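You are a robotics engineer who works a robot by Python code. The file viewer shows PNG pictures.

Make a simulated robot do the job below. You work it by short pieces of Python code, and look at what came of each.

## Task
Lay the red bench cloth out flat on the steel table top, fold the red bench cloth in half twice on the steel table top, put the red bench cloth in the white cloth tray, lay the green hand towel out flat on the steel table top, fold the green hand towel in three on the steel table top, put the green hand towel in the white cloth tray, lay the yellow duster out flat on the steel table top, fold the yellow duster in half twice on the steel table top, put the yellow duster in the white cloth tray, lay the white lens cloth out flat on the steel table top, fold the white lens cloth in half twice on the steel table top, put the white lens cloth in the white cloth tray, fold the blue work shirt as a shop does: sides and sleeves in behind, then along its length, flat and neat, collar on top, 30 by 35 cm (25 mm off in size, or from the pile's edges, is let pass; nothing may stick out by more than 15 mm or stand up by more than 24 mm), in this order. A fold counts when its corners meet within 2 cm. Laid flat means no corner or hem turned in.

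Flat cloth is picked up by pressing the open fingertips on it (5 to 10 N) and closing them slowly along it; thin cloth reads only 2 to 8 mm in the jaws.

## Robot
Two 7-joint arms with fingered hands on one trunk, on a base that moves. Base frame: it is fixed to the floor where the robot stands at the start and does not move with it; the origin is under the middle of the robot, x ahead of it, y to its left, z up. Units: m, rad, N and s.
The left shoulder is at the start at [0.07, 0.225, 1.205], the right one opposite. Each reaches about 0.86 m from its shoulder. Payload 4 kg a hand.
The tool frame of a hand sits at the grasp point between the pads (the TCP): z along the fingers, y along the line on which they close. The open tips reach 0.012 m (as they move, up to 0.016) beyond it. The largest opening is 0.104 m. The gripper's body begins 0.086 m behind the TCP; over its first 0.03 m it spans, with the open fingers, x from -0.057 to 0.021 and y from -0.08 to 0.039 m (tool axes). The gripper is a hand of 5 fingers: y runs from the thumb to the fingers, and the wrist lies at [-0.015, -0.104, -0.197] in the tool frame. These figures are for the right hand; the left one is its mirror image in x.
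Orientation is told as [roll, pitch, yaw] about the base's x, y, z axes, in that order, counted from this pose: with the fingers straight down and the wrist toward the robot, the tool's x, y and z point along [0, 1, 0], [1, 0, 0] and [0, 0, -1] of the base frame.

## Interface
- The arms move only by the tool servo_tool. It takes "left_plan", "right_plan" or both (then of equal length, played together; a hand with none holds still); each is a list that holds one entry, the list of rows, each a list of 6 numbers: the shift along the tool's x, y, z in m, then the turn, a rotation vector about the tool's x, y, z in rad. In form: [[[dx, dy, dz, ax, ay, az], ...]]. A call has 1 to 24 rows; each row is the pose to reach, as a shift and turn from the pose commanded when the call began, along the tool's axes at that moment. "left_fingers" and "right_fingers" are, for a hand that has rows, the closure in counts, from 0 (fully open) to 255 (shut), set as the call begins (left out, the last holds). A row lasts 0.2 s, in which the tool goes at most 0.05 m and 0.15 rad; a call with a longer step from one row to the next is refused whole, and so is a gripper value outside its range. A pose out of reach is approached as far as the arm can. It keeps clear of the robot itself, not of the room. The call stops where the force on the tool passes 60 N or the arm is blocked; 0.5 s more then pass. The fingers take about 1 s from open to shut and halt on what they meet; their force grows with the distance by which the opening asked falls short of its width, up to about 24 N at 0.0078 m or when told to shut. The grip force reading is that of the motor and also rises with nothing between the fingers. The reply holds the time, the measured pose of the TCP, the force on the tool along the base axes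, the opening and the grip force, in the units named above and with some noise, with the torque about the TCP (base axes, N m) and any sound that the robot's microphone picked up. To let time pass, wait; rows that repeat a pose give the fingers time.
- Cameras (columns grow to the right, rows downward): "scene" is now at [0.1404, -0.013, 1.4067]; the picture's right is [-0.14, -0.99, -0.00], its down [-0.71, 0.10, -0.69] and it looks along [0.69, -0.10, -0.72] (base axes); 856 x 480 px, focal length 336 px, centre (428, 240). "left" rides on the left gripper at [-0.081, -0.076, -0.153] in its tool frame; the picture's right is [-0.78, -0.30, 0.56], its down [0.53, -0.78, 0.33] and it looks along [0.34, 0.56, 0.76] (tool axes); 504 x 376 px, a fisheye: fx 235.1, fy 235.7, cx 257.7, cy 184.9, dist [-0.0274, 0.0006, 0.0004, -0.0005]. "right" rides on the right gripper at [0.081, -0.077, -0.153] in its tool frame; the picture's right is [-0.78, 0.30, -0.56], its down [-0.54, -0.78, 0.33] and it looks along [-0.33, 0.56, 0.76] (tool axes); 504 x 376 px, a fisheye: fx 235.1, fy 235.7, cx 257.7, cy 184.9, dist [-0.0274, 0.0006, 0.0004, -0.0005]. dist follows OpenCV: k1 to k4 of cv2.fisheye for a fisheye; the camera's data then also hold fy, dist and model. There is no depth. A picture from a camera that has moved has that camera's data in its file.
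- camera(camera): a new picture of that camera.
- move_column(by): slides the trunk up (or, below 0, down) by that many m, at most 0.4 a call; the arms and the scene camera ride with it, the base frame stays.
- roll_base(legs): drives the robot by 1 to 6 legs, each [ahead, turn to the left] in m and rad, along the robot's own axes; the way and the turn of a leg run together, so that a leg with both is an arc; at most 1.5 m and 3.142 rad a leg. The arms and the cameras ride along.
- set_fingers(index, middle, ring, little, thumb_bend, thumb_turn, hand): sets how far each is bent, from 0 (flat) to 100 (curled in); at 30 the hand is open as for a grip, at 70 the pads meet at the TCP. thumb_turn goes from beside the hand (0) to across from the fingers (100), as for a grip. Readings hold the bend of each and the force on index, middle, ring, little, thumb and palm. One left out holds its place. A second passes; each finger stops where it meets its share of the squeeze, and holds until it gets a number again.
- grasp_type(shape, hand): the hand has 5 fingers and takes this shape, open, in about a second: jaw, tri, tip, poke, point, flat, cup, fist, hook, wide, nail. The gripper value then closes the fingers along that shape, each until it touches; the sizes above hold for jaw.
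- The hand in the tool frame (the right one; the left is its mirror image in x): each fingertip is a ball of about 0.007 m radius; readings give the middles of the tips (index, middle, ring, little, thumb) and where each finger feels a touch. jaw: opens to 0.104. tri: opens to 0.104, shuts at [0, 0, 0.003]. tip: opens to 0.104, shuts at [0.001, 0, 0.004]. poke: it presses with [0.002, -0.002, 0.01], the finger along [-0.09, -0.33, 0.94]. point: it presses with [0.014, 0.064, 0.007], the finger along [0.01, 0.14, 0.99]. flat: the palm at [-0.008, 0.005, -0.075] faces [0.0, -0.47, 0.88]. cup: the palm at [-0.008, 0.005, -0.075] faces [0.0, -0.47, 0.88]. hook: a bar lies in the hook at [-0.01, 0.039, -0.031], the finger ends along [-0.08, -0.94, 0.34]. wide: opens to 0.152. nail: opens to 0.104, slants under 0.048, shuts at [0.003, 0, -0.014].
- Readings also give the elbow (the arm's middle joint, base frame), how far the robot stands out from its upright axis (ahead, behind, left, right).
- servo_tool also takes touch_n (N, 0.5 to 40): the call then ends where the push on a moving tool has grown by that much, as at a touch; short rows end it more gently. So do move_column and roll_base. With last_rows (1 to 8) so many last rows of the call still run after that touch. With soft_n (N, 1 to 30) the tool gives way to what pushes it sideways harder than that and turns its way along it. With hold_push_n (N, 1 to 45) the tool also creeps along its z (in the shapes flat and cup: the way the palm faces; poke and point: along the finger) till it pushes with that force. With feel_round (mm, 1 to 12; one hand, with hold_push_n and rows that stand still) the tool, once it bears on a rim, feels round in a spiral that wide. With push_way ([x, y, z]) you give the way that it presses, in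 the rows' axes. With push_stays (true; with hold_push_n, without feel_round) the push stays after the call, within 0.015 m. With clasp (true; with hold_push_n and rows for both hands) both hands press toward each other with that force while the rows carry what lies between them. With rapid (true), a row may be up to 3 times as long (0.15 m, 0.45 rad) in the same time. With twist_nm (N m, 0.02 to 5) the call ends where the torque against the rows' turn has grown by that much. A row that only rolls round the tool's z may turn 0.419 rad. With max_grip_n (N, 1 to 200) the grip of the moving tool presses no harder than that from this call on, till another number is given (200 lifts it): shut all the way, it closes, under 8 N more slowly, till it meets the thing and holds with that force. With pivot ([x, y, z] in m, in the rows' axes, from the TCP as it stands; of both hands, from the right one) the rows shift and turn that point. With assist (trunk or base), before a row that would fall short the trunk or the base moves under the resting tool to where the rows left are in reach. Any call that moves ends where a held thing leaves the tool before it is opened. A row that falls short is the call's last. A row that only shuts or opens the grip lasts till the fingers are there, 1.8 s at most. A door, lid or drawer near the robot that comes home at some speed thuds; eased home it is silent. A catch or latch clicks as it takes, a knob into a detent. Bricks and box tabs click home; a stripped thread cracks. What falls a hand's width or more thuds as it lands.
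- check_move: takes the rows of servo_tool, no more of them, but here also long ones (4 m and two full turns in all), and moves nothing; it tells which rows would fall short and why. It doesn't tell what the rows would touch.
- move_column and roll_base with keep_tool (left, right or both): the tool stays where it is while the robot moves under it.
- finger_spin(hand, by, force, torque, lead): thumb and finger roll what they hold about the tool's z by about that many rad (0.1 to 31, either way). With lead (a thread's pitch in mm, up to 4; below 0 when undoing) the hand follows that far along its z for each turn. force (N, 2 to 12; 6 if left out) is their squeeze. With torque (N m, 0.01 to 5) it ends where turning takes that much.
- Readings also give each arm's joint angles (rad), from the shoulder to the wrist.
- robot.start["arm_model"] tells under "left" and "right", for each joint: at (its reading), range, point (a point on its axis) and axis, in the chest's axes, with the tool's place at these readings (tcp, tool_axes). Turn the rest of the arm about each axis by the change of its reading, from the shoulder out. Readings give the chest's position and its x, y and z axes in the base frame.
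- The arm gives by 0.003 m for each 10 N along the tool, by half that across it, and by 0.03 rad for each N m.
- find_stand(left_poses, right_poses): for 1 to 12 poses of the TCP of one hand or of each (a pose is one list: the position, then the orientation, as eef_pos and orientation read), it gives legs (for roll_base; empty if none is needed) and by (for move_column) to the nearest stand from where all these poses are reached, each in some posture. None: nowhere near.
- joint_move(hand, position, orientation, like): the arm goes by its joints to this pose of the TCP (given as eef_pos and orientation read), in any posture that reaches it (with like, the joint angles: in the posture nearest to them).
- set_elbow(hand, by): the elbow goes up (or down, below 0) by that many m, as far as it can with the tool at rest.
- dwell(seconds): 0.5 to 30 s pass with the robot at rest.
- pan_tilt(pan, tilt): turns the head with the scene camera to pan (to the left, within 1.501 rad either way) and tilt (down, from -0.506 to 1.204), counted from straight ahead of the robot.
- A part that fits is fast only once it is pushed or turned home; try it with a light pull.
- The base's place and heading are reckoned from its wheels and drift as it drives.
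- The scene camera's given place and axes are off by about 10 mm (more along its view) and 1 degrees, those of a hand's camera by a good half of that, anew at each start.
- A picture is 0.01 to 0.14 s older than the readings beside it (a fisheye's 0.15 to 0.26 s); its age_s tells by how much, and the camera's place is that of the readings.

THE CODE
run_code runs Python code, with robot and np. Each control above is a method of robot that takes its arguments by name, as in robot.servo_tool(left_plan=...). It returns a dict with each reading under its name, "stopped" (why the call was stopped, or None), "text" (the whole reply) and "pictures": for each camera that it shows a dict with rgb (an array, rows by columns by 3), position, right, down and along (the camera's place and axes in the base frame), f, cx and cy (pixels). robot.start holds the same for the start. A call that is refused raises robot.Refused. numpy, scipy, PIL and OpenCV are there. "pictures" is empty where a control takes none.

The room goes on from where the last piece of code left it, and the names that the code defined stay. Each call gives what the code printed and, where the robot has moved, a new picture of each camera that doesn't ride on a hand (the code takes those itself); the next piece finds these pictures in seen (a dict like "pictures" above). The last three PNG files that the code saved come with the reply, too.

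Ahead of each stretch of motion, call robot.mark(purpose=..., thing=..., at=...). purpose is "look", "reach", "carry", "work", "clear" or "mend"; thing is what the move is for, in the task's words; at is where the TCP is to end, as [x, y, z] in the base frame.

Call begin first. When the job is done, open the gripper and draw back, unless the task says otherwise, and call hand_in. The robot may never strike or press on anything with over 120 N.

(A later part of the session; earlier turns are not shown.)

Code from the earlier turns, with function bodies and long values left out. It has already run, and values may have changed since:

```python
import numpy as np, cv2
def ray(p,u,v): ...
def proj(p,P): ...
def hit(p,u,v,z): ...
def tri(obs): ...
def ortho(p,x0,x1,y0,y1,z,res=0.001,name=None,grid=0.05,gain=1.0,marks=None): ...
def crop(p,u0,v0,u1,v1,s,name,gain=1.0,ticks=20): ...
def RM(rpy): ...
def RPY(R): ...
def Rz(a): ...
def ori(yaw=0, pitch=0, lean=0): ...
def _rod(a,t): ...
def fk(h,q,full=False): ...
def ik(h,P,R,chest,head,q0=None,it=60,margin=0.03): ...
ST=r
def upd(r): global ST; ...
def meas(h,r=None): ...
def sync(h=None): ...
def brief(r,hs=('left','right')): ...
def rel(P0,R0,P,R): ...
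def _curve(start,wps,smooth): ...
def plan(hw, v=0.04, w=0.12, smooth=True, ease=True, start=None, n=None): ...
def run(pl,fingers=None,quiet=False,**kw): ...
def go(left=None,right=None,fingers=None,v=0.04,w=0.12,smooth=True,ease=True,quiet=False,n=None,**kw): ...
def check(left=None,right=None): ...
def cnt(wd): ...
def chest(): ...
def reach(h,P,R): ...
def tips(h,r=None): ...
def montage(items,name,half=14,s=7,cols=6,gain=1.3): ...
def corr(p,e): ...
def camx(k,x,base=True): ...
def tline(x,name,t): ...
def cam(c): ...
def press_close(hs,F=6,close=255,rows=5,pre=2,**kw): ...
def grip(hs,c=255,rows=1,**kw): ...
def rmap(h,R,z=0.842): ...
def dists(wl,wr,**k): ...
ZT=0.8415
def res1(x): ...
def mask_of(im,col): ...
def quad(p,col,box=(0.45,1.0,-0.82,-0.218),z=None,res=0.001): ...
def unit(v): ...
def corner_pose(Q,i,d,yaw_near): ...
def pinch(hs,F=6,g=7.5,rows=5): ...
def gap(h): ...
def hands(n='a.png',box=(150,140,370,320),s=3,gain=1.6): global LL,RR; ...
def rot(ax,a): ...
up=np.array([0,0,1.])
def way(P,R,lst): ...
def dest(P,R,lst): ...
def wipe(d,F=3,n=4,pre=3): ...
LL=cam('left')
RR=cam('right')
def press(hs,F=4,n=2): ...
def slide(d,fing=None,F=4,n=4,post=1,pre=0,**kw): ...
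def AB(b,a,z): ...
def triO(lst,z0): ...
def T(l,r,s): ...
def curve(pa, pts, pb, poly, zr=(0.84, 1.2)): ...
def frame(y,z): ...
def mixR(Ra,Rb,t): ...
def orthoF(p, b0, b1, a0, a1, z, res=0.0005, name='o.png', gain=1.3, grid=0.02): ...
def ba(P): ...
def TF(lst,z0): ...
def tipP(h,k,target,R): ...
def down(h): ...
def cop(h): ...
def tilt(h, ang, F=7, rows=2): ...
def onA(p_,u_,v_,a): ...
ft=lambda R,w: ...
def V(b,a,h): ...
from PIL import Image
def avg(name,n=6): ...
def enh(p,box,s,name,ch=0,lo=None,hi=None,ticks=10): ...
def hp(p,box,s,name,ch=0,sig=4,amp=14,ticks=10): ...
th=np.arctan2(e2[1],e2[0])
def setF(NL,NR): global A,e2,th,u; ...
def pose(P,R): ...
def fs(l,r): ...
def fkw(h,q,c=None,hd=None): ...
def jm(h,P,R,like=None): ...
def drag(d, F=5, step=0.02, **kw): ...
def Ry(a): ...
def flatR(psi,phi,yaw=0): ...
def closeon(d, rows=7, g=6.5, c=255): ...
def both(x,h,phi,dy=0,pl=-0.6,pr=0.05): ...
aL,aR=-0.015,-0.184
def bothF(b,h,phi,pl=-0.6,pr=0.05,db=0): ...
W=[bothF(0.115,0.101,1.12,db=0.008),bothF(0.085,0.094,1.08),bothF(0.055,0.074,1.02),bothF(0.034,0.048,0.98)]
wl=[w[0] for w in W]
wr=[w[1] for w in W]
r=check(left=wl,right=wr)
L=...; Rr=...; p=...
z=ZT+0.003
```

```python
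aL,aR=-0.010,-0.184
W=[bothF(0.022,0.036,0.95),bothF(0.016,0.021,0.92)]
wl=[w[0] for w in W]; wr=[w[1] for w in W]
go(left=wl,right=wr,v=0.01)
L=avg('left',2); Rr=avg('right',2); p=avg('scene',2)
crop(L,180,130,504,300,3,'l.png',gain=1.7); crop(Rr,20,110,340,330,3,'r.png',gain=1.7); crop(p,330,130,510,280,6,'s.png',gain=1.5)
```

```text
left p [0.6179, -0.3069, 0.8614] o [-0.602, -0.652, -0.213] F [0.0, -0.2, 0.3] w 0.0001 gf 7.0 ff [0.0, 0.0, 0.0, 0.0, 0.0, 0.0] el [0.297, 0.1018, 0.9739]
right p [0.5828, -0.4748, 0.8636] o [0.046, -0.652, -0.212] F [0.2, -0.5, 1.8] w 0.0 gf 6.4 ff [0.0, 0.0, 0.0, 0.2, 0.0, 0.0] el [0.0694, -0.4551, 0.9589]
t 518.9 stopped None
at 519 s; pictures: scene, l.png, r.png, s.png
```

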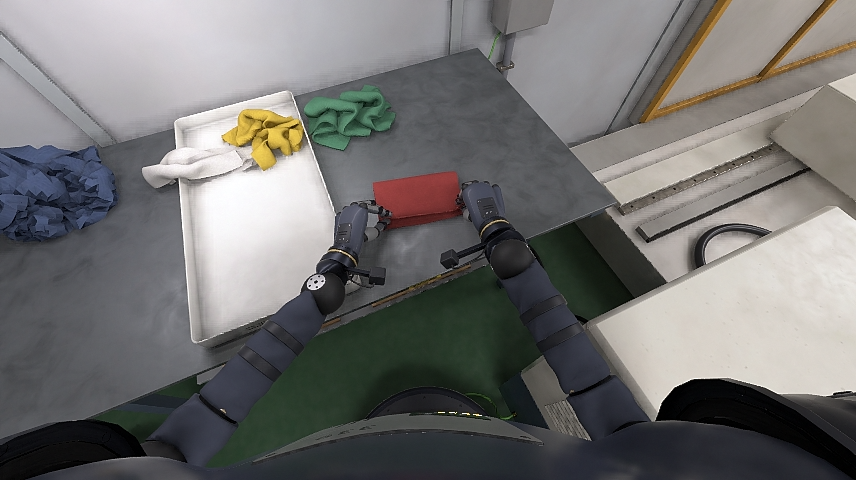

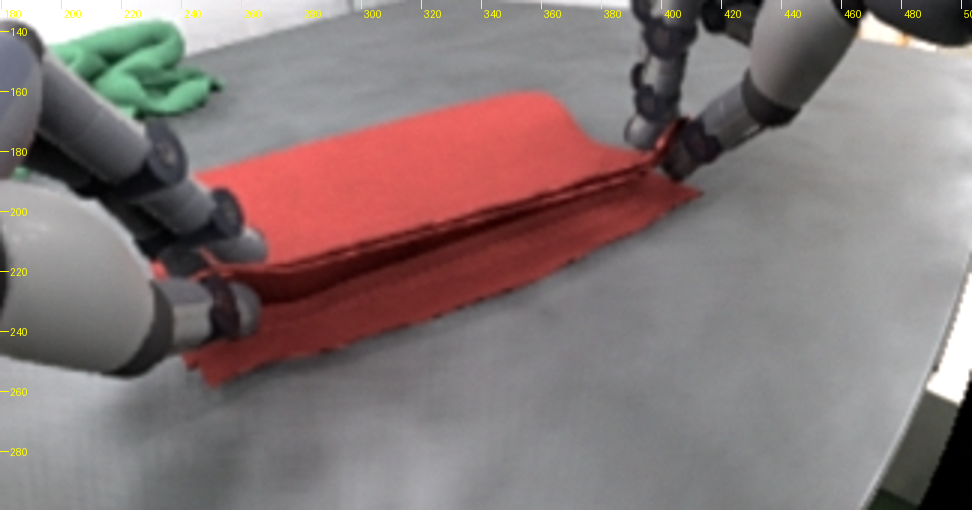

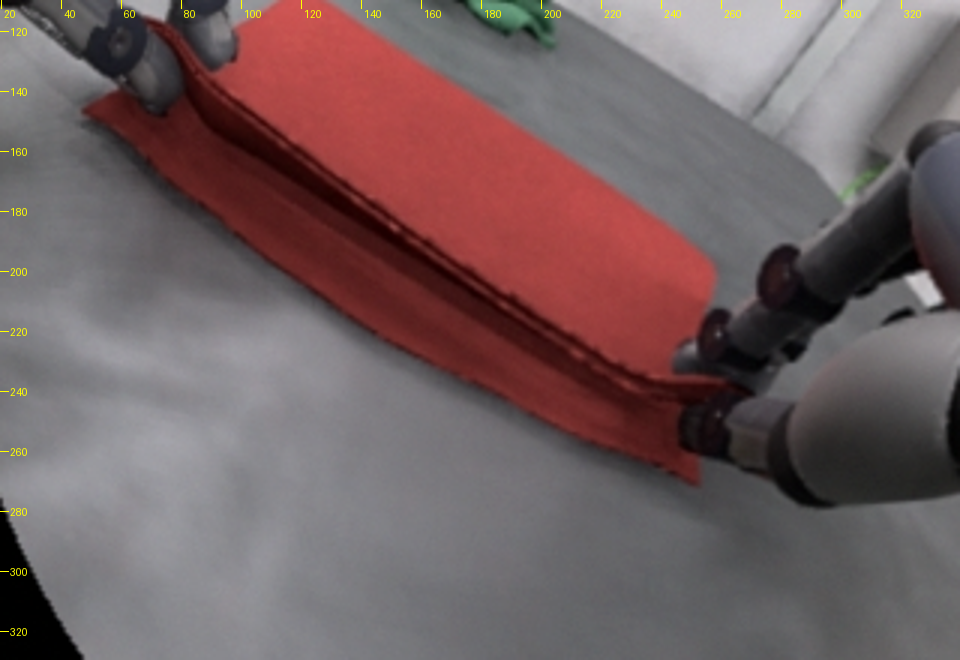

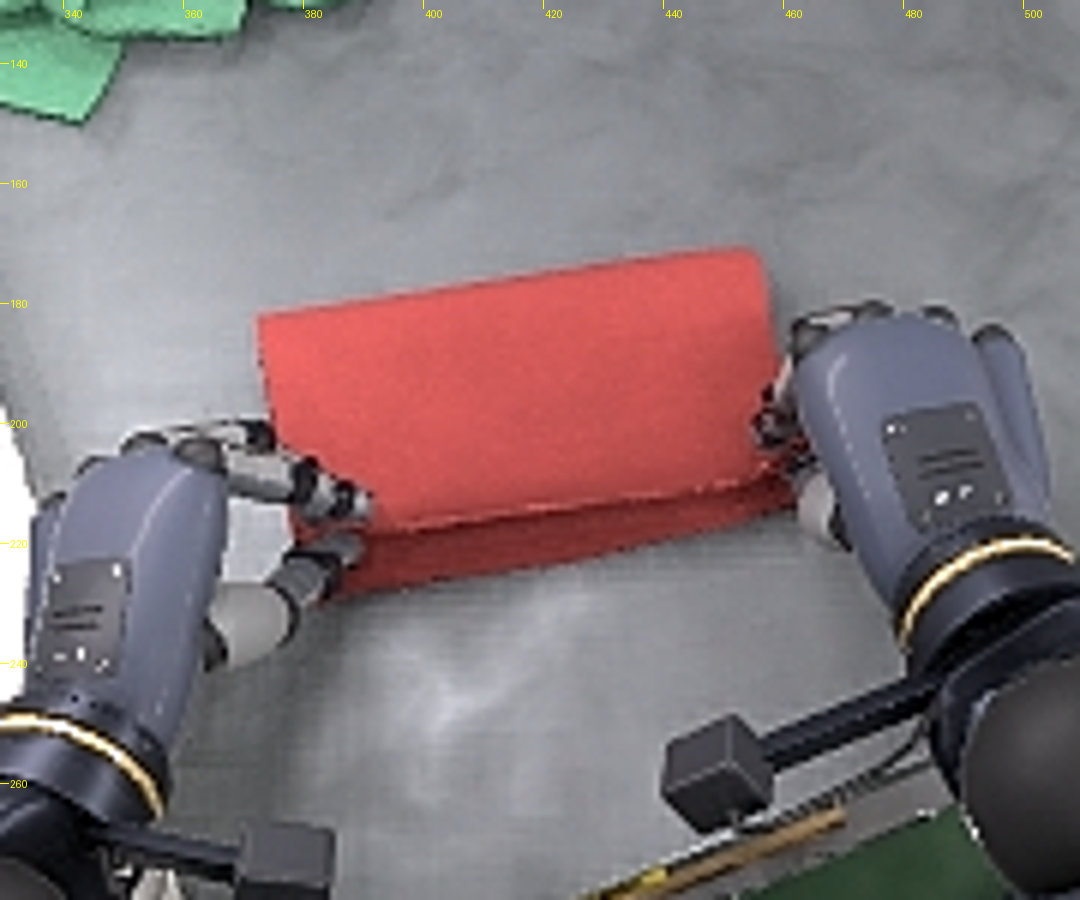

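```python
robot.mark(purpose='clear',thing='red bench cloth',at=list(AB(-0.04,aL,ZT+0.06)))
W=[bothF(0.016,0.0245,0.92)]
go(left=[W[0][0]],right=[W[0][1]],fingers={'left':cnt(0.014),'right':cnt(0.014)},n=3,quiet=True)
W=[bothF(0.0,0.027,0.92),bothF(-0.022,0.035,0.95),bothF(-0.045,0.065,1.1)]
go(left=[w[0] for w in W],right=[w[1] for w in W],v=0.014)
L=avg('left',2); Rr=avg('right',2); p=avg('scene',2)
crop(L,180,130,420,300,4,'l.png',gain=1.7); crop(Rr,60,90,300,280,4,'r.png',gain=1.7); crop(p,350,150,490,250,8,'s.png',gain=1.5)
```

```text
left p [0.5594, -0.2937, 0.9043] o [-0.599, -0.473, -0.214] F [0.2, 0.2, 0.0] w 0.0151 gf 0.1 ff [0.0, 0.0, 0.0, 0.0, 0.0, 0.0] el [0.3285, 0.1563, 1.0003]
right p [0.5212, -0.462, 0.9074] o [0.054, -0.476, -0.219] F [0.4, 0.2, -0.2] w 0.0139 gf 0.1 ff [0.0, 0.0, 0.0, 0.0, 0.0, 0.1] el [0.0384, -0.4912, 0.9694]
t 522.2 stopped None
at 522 s; pictures: scene, l.png, r.png, s.png
```

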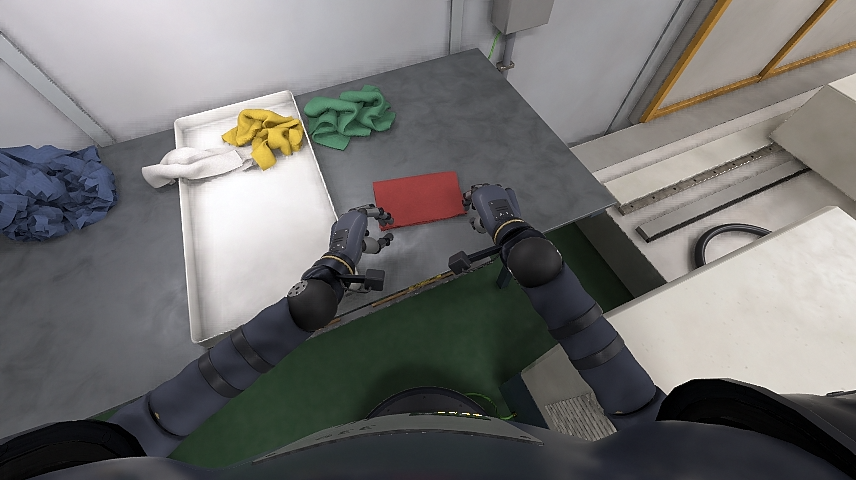

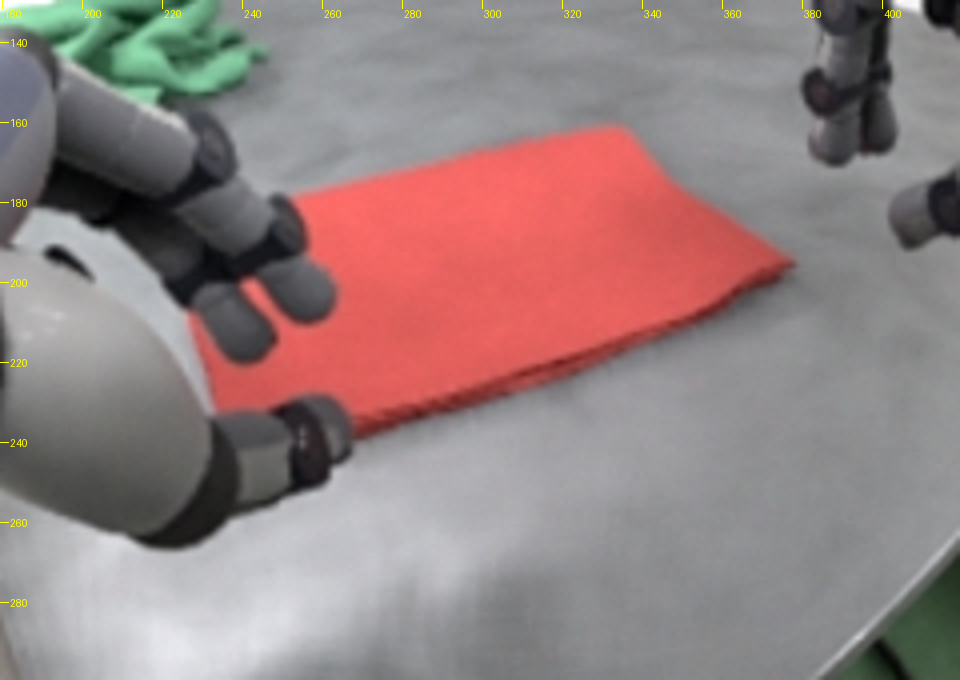

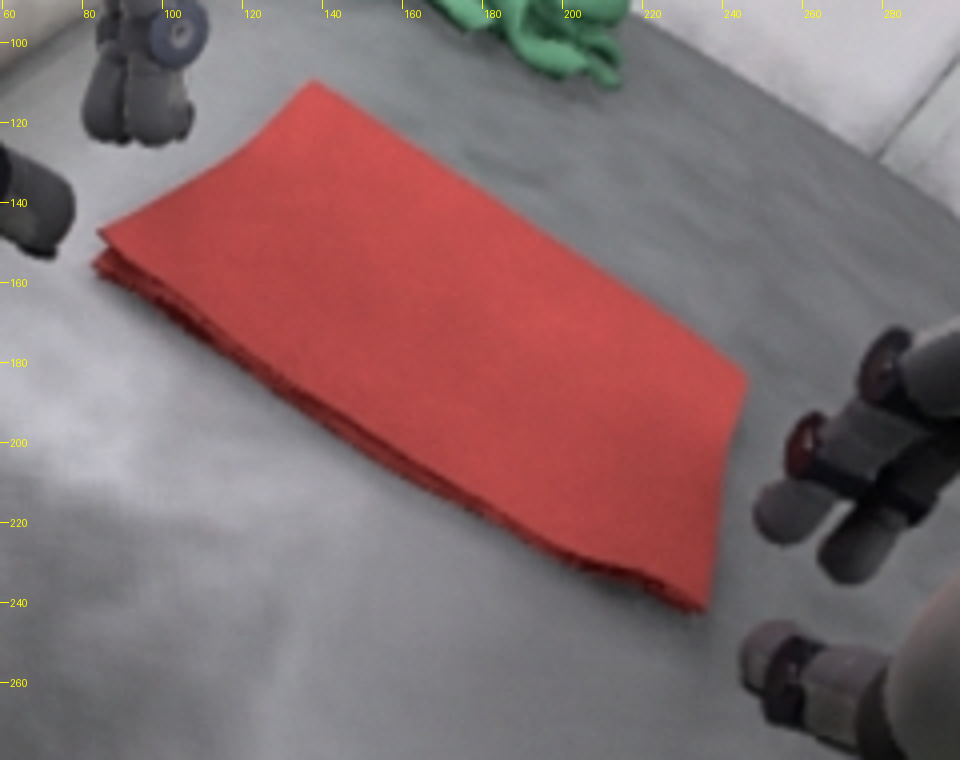

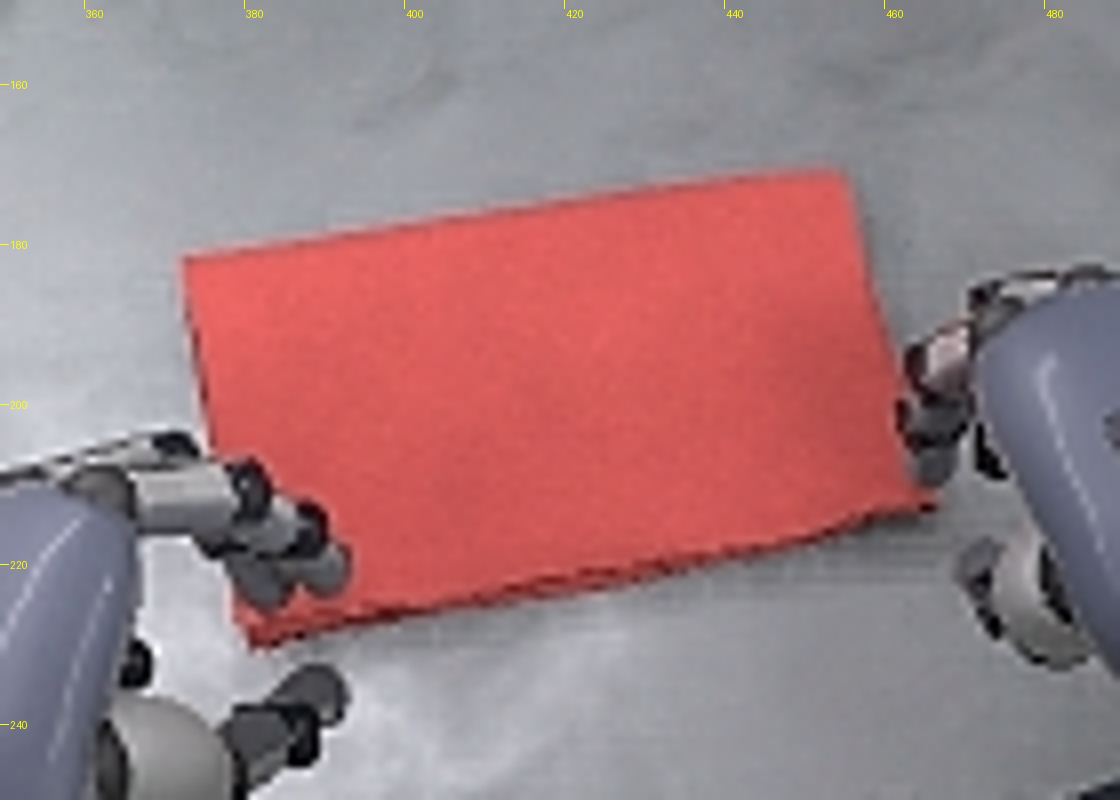

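```python
z=ZT+0.003
setF(hit(p,381,230.5,z),hit(p,466,213,z))
def pressat(d,F=4,k=4,hover=0.012,layers=4,v=0.025,pre=None):
    # d: {hand:(point,R)} put fingertip k on the point, press
    w={}
    for h,(P,R) in d.items():
        t=tipP(h,k,np.array([P[0],P[1],ZT+0.007+0.0012*layers]),R); w[h]=(list(pre[h]) if pre else [])+[(t+up*(hover+0.022),R),(t+up*0.005,R)]
    r=check(**w)
    if 'fall short' in r['text']: return False
    go(**w,v=v,quiet=True); press(list(d),F,n=3); return True
robot.mark(purpose='reach',thing='red bench cloth',at=list(AB(0.06,-0.17,ZT+0.02)))
RLp=flatR(-0.45,1.2,th); RRp=flatR(0.1,1.2,th)
ok=pressat({'left':(AB(0.055,-0.025,0),RLp),'right':(AB(0.055,-0.168,0),RRp)},F=4)
if ok:
    tl=np.array([0.424+0.055,-0.283-0.025,0])-tips('left')[4]; tr=np.array([0.424+0.055,-0.283-0.168,0])-tips('right')[4]; tl[2]=tr[2]=0
    print(tl,tr,tips('left')[:,2],tips('right')[:,2])
```

```text
A [ 0.5992 -0.2885  0.8415] th -0.183 len 0.1922
every row is in reach
left fingertips at the last pose, as now bent (base frame): [[0.672, -0.338, 0.871], [0.678, -0.323, 0.864], [0.65, -0.276, 0.899], [0.651, -0.263, 0.9], [0.648, -0.325, 0.858]]
right fingertips at the last pose, as now bent (base frame): [[0.651, -0.461, 0.87], [0.649, -0.479, 0.868], [0.605, -0.493, 0.914], [0.6, -0.505, 0.919], [0.623, -0.465, 0.859]]
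press [(0.8639, 0.0, [0.0, 0.0, 0.0, 0.0, 0.0, 0.0]), (0.8632, 0.1, [0.1, 0.0, 0.0, 0.0, 0.0, 0.1])]
press [(0.8619, -0.3, [0.1, 0.0, 0.0, 0.0, 0.1, 0.0]), (0.8601, 1.5, [0.0, 0.0, 0.0, 0.1, 0.0, 0.0])]
press [(0.8601, 2.3, [0.0, 0.0, 0.1, 0.1, 0.0, 0.1]), (0.8597, 4.0, [0.1, 0.1, 0.0, 0.0, 0.0, 0.0])]
[-0.172   0.0216  0.    ] [-0.1497  0.0139  0.    ] [0.8655 0.8579 0.8939 0.8946 0.8524] [0.8622 0.8603 0.9068 0.9095 0.8517]
at 528 s; pictures: scene
```

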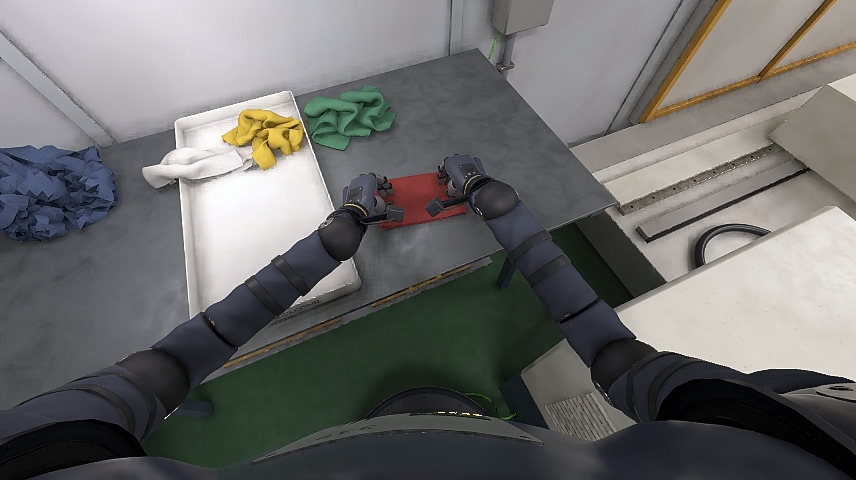

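```python
Pl,Rl=meas('left'); Pr,Rq=meas('right')
r=check(left=[(Pl+tl,Rl)],right=[(Pr+tr,Rq)])
if 'fall short' not in r['text']:
    robot.mark(purpose='carry',thing='red bench cloth',at=list(Pr+tr))
    drag({'left':(tl,0.0),'right':(tr,0.12)},F=3.5,step=0.022)
    L=avg('left',2); Rr=avg('right',2); p=avg('scene',2)
    hands('h.png',box=(60,130,440,376),s=2); crop(p,360,210,520,330,7,'s.png',gain=1.5)
```

```text
every row is in reach
left fingertips at the last pose, as now bent (base frame): [[0.502, -0.321, 0.863], [0.508, -0.306, 0.856], [0.48, -0.26, 0.891], [0.481, -0.247, 0.892], [0.479, -0.309, 0.85]]
right fingertips at the last pose, as now bent (base frame): [[0.507, -0.445, 0.86], [0.504, -0.463, 0.859], [0.46, -0.477, 0.905], [0.455, -0.489, 0.909], [0.479, -0.45, 0.85]]
left p [0.498, -0.3202, 0.8537] o [-0.467, -0.387, -0.177] F [3.7, 0.1, 21.3] w 0.0155 gf 0.0 ff [0.1, 0.1, 0.0, 0.0, 0.1, 0.0] el [0.2798, 0.1103, 0.9731]
right p [0.5001, -0.4503, 0.8552] o [0.103, -0.395, -0.07] F [3.1, 0.1, 21.1] w 0.0152 gf 0.1 ff [0.1, 0.1, 0.0, 0.0, 0.0, 0.0] el [0.0262, -0.531, 0.9858]
t 530.3 stopped None
at 531 s; pictures: scene, h.png, s.png
```

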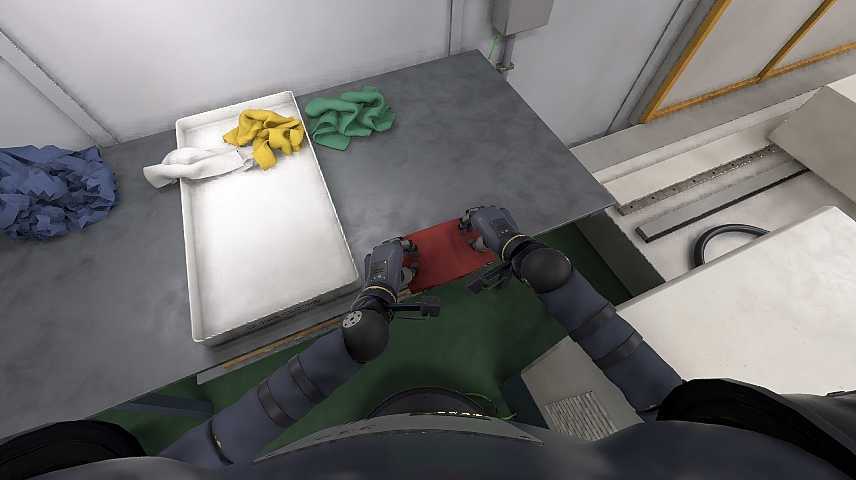

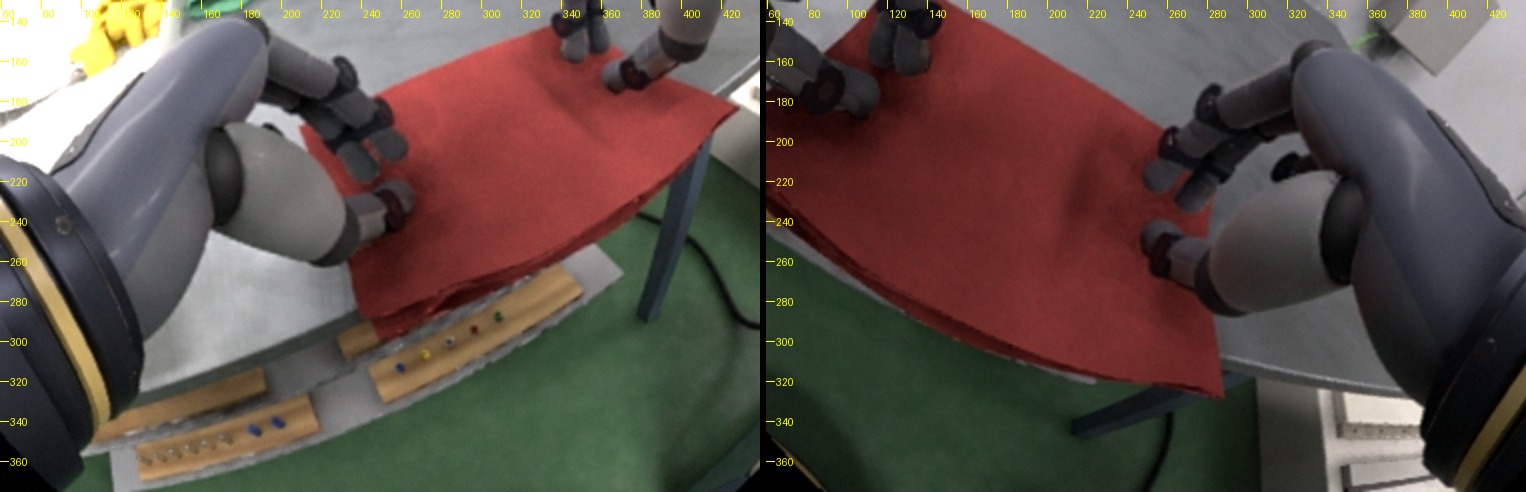

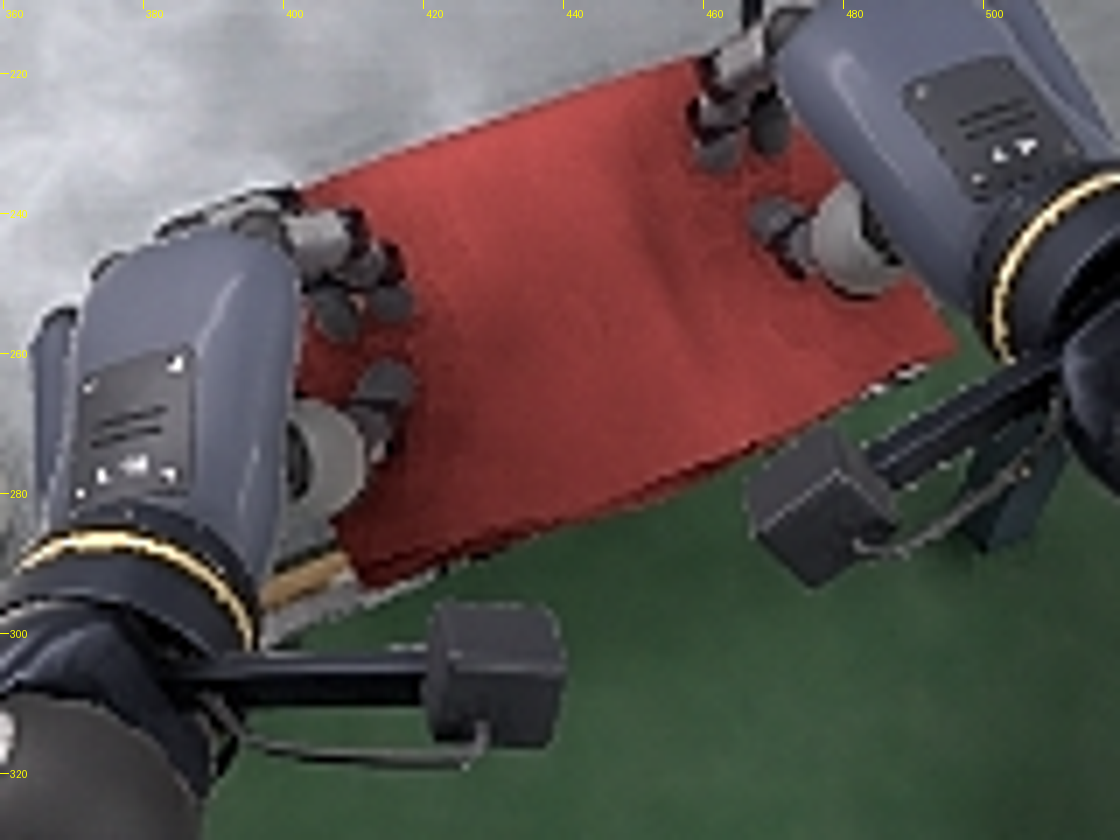

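```python
crop(L,210,240,320,320,10,'l.png',gain=2.4)
print(tips('left')[4],tips('right')[4])
print('NL low',tri([(L,248,299),(p,411,293.5)]),'NL top',tri([(L,239,284),(p,409.5,290)]))
print('NR',tri([(L,428,183),(Rr,288.5,328),(p,496.5,260)]))
print('edge',hit(L,237,284,ZT),hit(Rr,287,307,ZT))
```

```text
[ 0.4904 -0.3214  0.8527] [ 0.4929 -0.4489  0.8508]
NL low (array([ 0.4376, -0.2905,  0.8428]), [0.0008, 0.0008]) NL top (array([ 0.4394, -0.2897,  0.8606]), [0.0004, 0.0004])
NR (array([ 0.4317, -0.4783,  0.8493]), [0.0008, 0.0007, 0.0006])
edge [ 0.4541 -0.2872  0.8415] [ 0.4535 -0.4848  0.8415]
at 531 s; pictures: l.png
```

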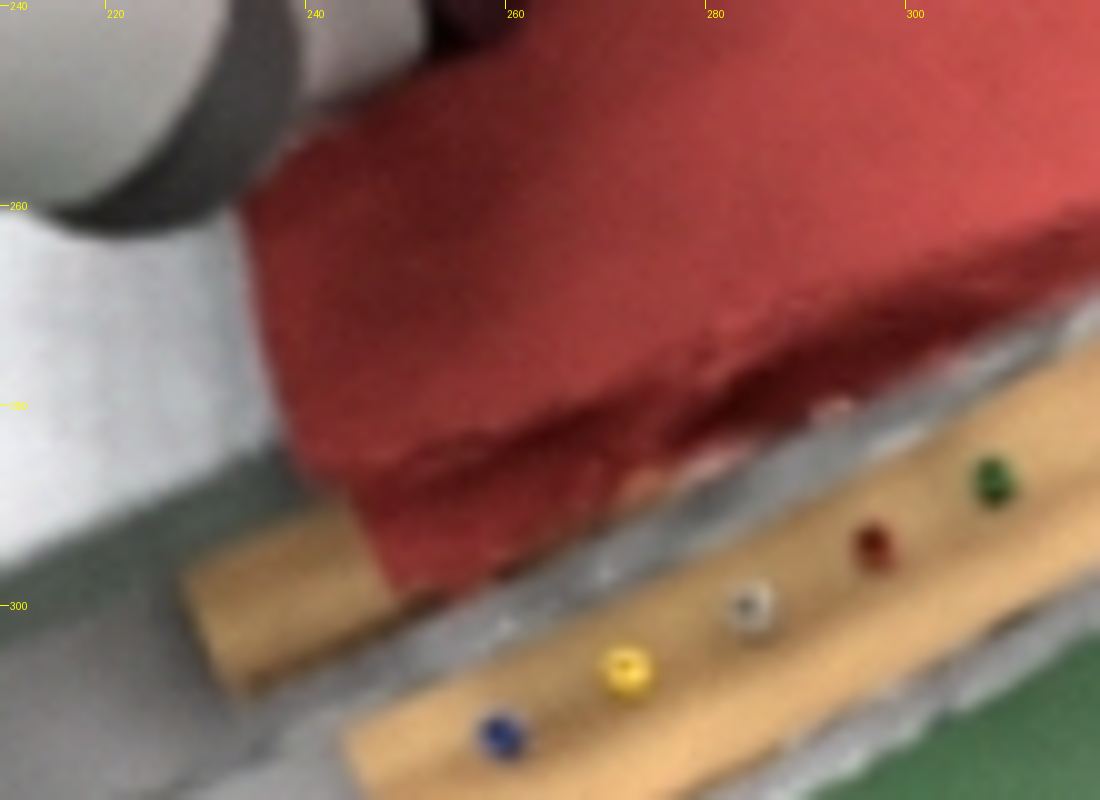

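```python
Pl,Rl=meas('left'); Pr,Rq=meas('right')
go(left=[(Pl+np.array([-0.002,0,0.0038]),Rl),(Pl+np.array([-0.018,0,0.004]),Rl)],right=[(Pr+np.array([-0.001,0,0.0038]),Rq),(Pr+np.array([-0.012,0,0.004]),Rq)],v=0.006); sync()
Pl,Rl=meas('left'); Pr,Rq=meas('right')
RLf=flatR(-0.45,0.3); RRf=flatR(0.08,0.3)
yL,yR=-0.305,-0.465
wl=[(Pl+np.array([-0.005,0,0.025]),Rl),(np.array([0.425,yL+0.01,0.895]),mixR(Rl,RLf,0.55)),(np.array([0.385,yL+0.017,0.865]),mixR(Rl,RLf,0.9)),(np.array([0.39,yL+0.017,0.843]),RLf)]
wr=[(Pr+np.array([-0.005,0,0.025]),Rq),(np.array([0.425,yR,0.895]),mixR(Rq,RRf,0.55)),(np.array([0.385,yR,0.865]),mixR(Rq,RRf,0.9)),(np.array([0.39,yR,0.843]),RRf)]
r=check(left=wl,right=wr)
if 'fall short' not in r['text']:
    robot.mark(purpose='reach',thing='red bench cloth',at=[0.434,yR,0.843])
    go(left=wl[:1],right=wr[:1],v=0.025,quiet=True)
    go(left=wl[1:],right=wr[1:],v=0.03,fingers={'left':cnt(0.045),'right':cnt(0.045)})
    hands('h.png',box=(100,100,440,300),s=3); L=LL; Rr=RR; p=avg('scene',2); crop(p,360,210,520,330,7,'s.png',gain=1.5)
```

```text
left p [0.4779, -0.3182, 0.8536] o [-0.461, -0.384, -0.183] F [1.7, -0.3, 12.2] w 0.0106 gf 0.5 ff [0.0, 0.1, 0.0, 0.1, 0.1, 0.0] el [0.264, 0.1091, 0.9735]
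right p [0.4894, -0.4501, 0.8591] o [0.105, -0.387, -0.067] F [3.5, 1.5, 20.4] w 0.0182 gf 0.1 ff [0.0, 0.0, 0.1, 0.0, 0.1, 0.0] el [0.0118, -0.5338, 0.9872]
t 532.5 stopped None 
every row is in reach
left fingertips at the last pose, as now bent (base frame): [[0.393, -0.298, 0.845], [0.401, -0.284, 0.846], [0.349, -0.242, 0.842], [0.348, -0.228, 0.841], [0.388, -0.292, 0.831]]
right fingertips at the last pose, as now bent (base frame): [[0.394, -0.457, 0.842], [0.395, -0.475, 0.842], [0.333, -0.496, 0.84], [0.328, -0.508, 0.841], [0.384, -0.466, 0.815]]
SHORT right 0.0149 0.015
left p [0.4731, -0.319, 0.8707] o [-0.452, -0.373, -0.186] F [-0.6, -0.7, 0.3] w 0.0128 gf 0.0 ff [0.0, 0.0, 0.1, 0.1, 0.1, 0.1] el [0.2668, 0.1091, 0.9736]
right p [0.4817, -0.4524, 0.8696] o [0.1, -0.373, -0.066] F [-0.1, -1.0, -0.3] w 0.0159 gf 0.1 ff [0.0, 0.0, 0.1, 0.1, 0.0, 0.0] el [0.0095, -0.5408, 0.9931]
t 534.1 stopped None 
left p [0.3966, -0.2895, 0.8776] o [-0.404, -1.035, -0.081] F [0.1, -0.1, -0.7] w 0.0429 gf 0.1 ff [0.0, 0.0, 0.0, 0.0, 0.0, 0.0] el [0.2033, 0.11, 0.9709]
right p [0.3978, -0.4608, 0.8845] o [0.086, -1.046, -0.02] F [0.3, -0.1, 0.2] w 0.044 gf 0.1 ff [0.1, 0.0, 0.0, 0.0, 0.0, 0.1] el [-0.1038, -0.4572, 1.0197]
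t 536.5 stopped stopped in row 9 (right hand): the arm was blocked; the commanded pose is now the measured one
at 537 s; pictures: scene, s.png
```

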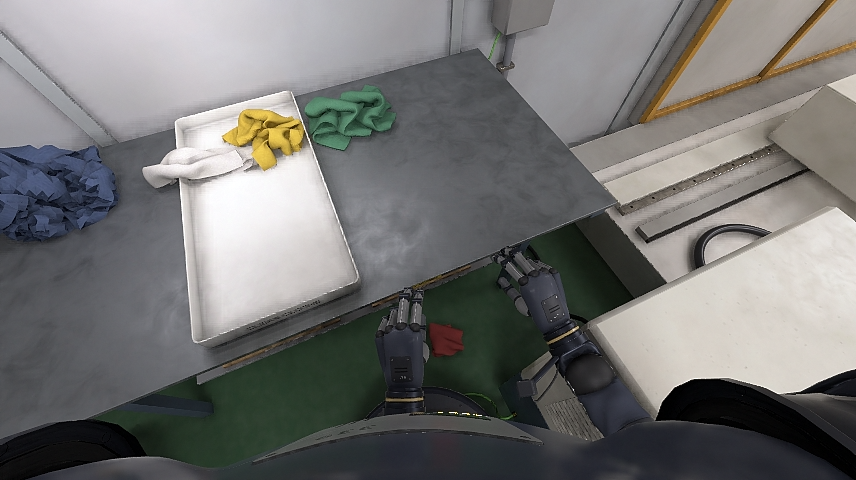

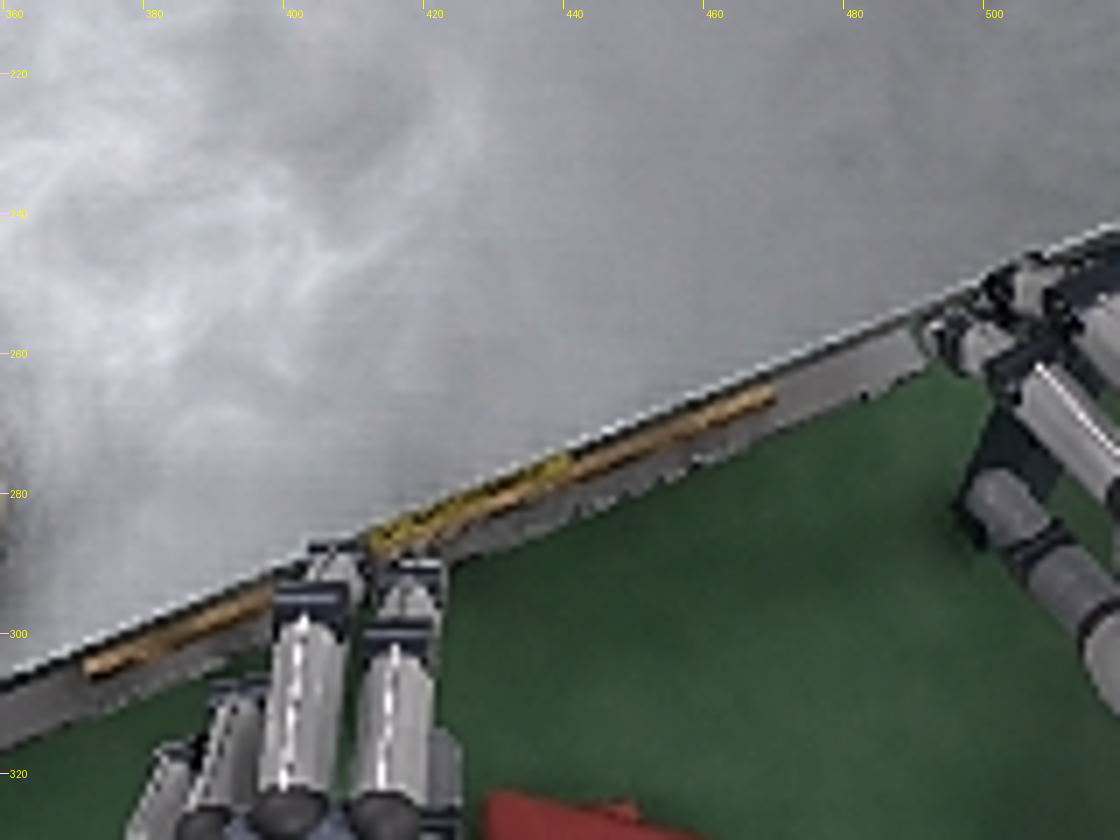

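```python
print(ST['text'][:1800] if 'text' in ST else ST)
p=avg('scene',3); crop(p,380,280,540,420,7,'s.png',gain=2.0)
print(hit(p,445,340,0.01))
robot.mark(purpose='look',thing='gas bottle',at=list(meas('right')[0]))
r=upd(robot.pan_tilt(pan=-1.5,tilt=0.9)); sync(); pb=cam('scene'); Image.fromarray(np.clip(pb['rgb']*1.4,0,255).astype(np.uint8)).resize((1712,960),Image.LANCZOS).save('b.png')
print(r['stops so far'])
```

```text
t: 536.5
left_eef_pos: [0.3966, -0.2895, 0.8776]
left_orientation: [-0.404, -1.035, -0.081]
left_force: [0.1, -0.1, -0.7]
left_ft_torque: [0.01, -0.02, -0.01]
left_gripper_width: 0.0429
left_gripper_force: 0.1
left_shape: tri
left_bend: [53.0, 52.0, 95.0, 96.0, 55.0, 100.0]
left_finger forces: [0.0, 0.0, 0.0, 0.0, 0.0, 0.0]
left_fingertips: [[-0.0076, 0.029, 0.0047], [0.0082, 0.0294, 0.0043], [0.0254, -0.0072, -0.0554], [0.0357, -0.0076, -0.0621], [0.0008, -0.0303, 0.0029]]
left_joint angles: [-0.248, 0.295, -1.166, 1.681, -1.944, -1.227, 2.103]
left_elbow: [0.2033, 0.11, 0.9709]
right_eef_pos: [0.3978, -0.4608, 0.8845]
right_orientation: [0.086, -1.046, -0.02]
right_force: [0.3, -0.1, 0.2]
right_ft_torque: [0.0, -0.01, 0.0]
right_gripper_width: 0.044
right_gripper_force: 0.1
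right_shape: tri
right_bend: [53.0, 53.0, 95.0, 96.0, 54.0, 100.0]
right_finger forces: [0.1, 0.0, 0.0, 0.0, 0.0, 0.1]
right_fingertips: [[0.0098, 0.0286, 0.0046], [-0.0098, 0.0297, 0.0032], [-0.0252, -0.0069, -0.0563], [-0.0369, -0.0086, -0.0611], [0.0006, -0.0302, 0.0032]]
right_joint angles: [-0.6, 0.361, -0.157, 1.859, -0.094, 0.513, 0.335]
right_elbow: [-0.1038, -0.4572, 1.0197]
left joints allow a turn about the tool's z of: [1.222, -1.571]
right joints allow a turn about the tool's z of: [0.873, -3.316]
the right wrist leant on something, up to 21 N
trunk travel left (down, up): [-0.782, 0.158]
robot x, y, heading: [0.0975, -0.1721, -0.366]
stands out: [0.415, 0.27, 0.375, 0.404]
chest position: [0.0997, -0.1699, 1.2873]
chest axes: [[0.9348, -0.3552, 0.0002], [0.3552, 0.9348, -0.0017], [0.0004, 0.0016, 1.0]]
head pan, tilt: [-0.051, 1.049]
stops so far: 5, the hardest at 80 N
stopped in row 9 (right hand): the arm was blocked; the commanded pose is now the measured one
[ 0.5035 -0.431   0.01  ]
5, the hardest at 80 N
at 539 s; pictures: scene, s.png, b.png
```

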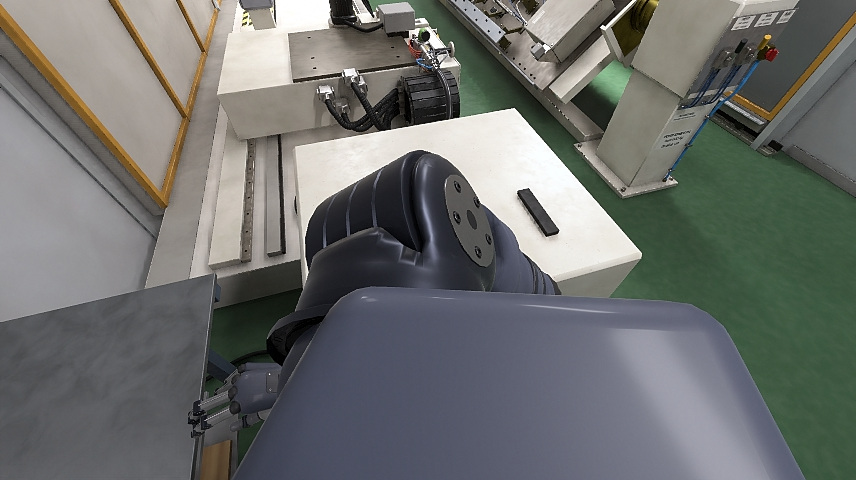

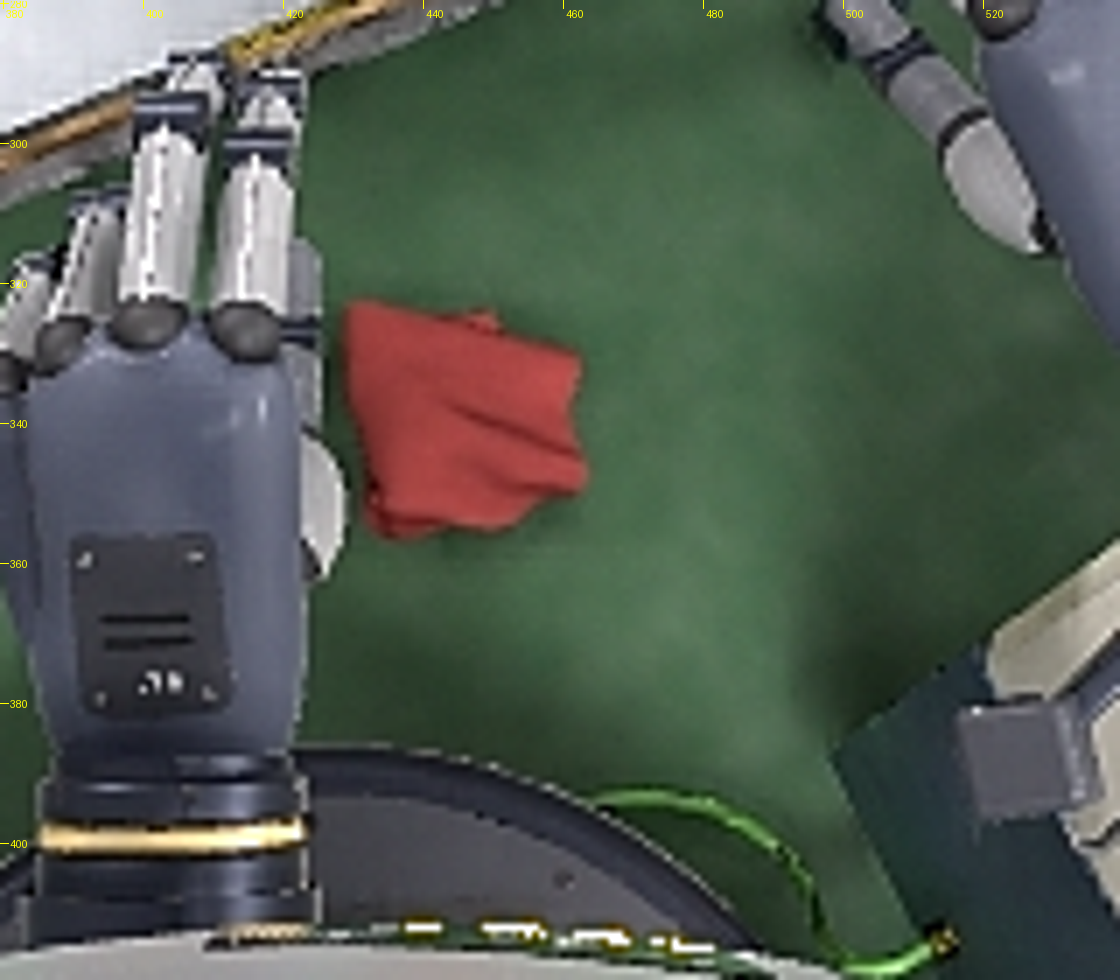

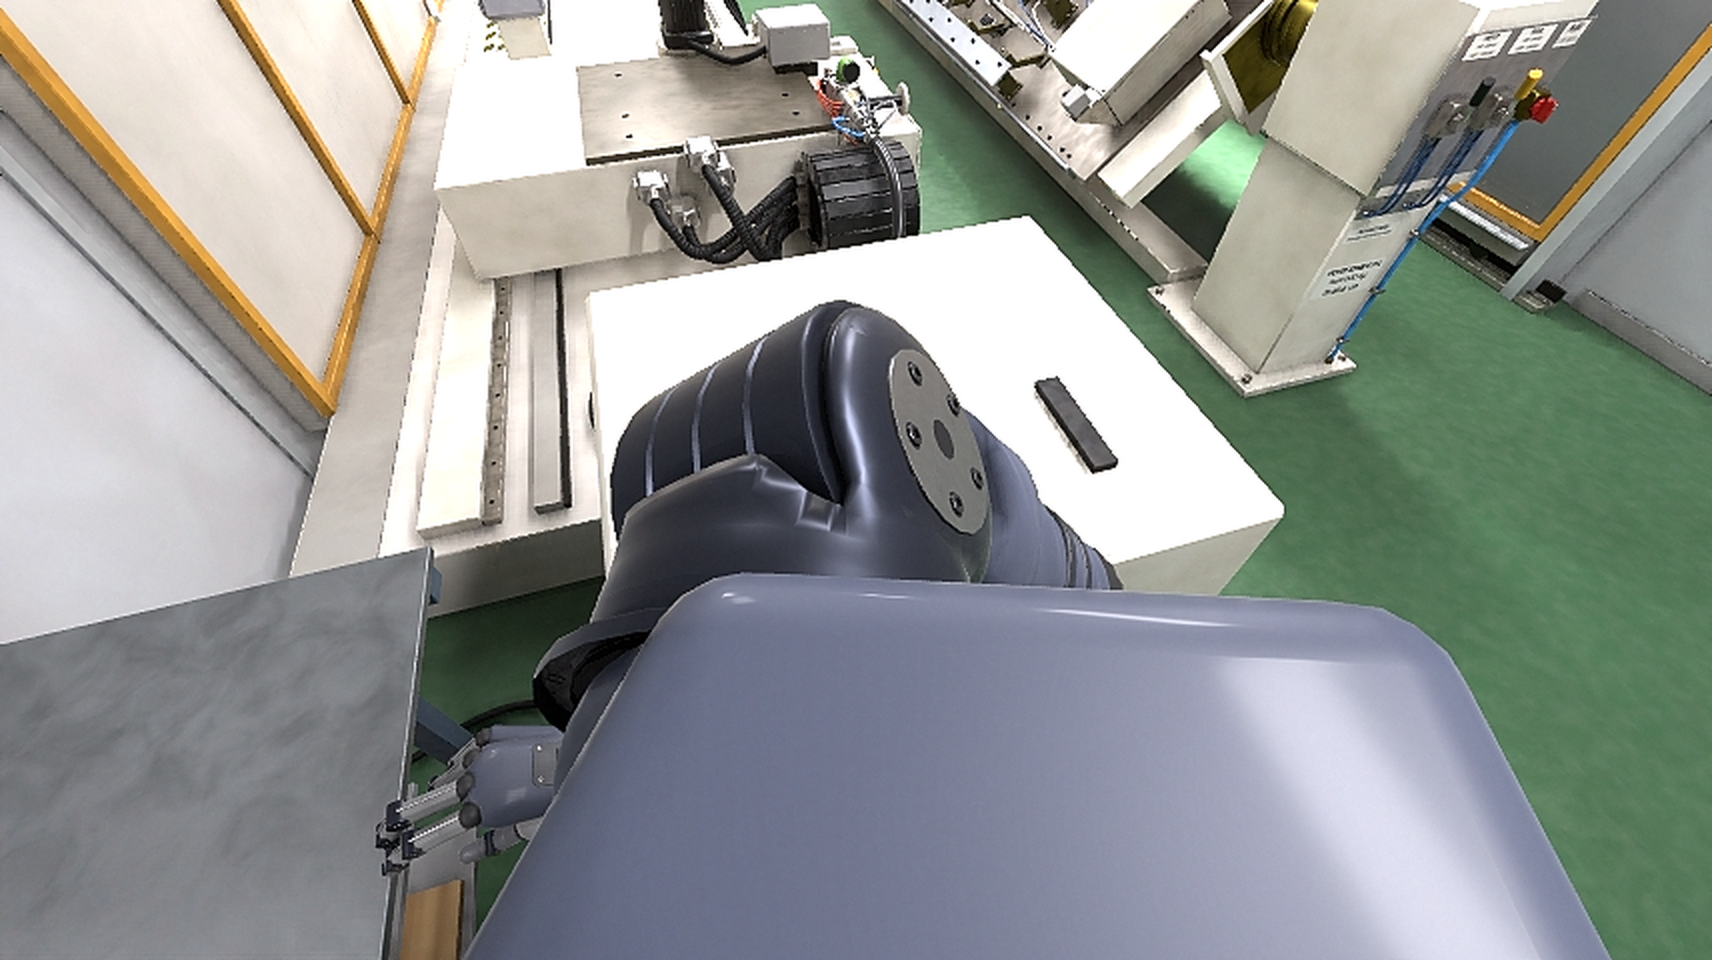

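```python
for z in(0.88,0.95): print(z,[hit(pb,*x,z).round(3) for x in((641,257),(513,108),(296,147),(560,281))],[hit(p,*x,z).round(3) for x in((588,325),(652,420),(836,207))])
print('plinth',hit(p,498,386,0),hit(p,510,415,0))
r=upd(robot.pan_tilt(pan=0.0,tilt=1.15)); sync(); p2=avg('scene',2); L=avg('left',2); Rr=avg('right',2)
crop(L,0,0,504,376,3,'l.png',gain=1.9); crop(Rr,0,0,504,376,3,'r.png',gain=1.9); crop(p2,140,150,680,480,3,'s.png',gain=1.7)
```

```text
0.88 [array([-0.452, -0.536,  0.88 ]), array([-0.459, -1.172,  0.88 ]), array([ 0.242, -1.172,  0.88 ]), array([-0.252, -0.534,  0.88 ])] [array([ 0.245, -0.547,  0.88 ]), array([ 0.086, -0.544,  0.88 ]), array([ 0.236, -1.184,  0.88 ])]
0.95 [array([-0.385, -0.503,  0.95 ]), array([-0.392, -1.065,  0.95 ]), array([ 0.226, -1.065,  0.95 ]), array([-0.209, -0.502,  0.95 ])] [array([ 0.24 , -0.508,  0.95 ]), array([ 0.1  , -0.506,  0.95 ]), array([ 0.232, -1.069,  0.95 ])]
plinth [ 0.2537 -0.5479  0.    ] [ 0.1448 -0.538   0.    ]
at 541 s; pictures: scene, l.png, r.png, s.png
```

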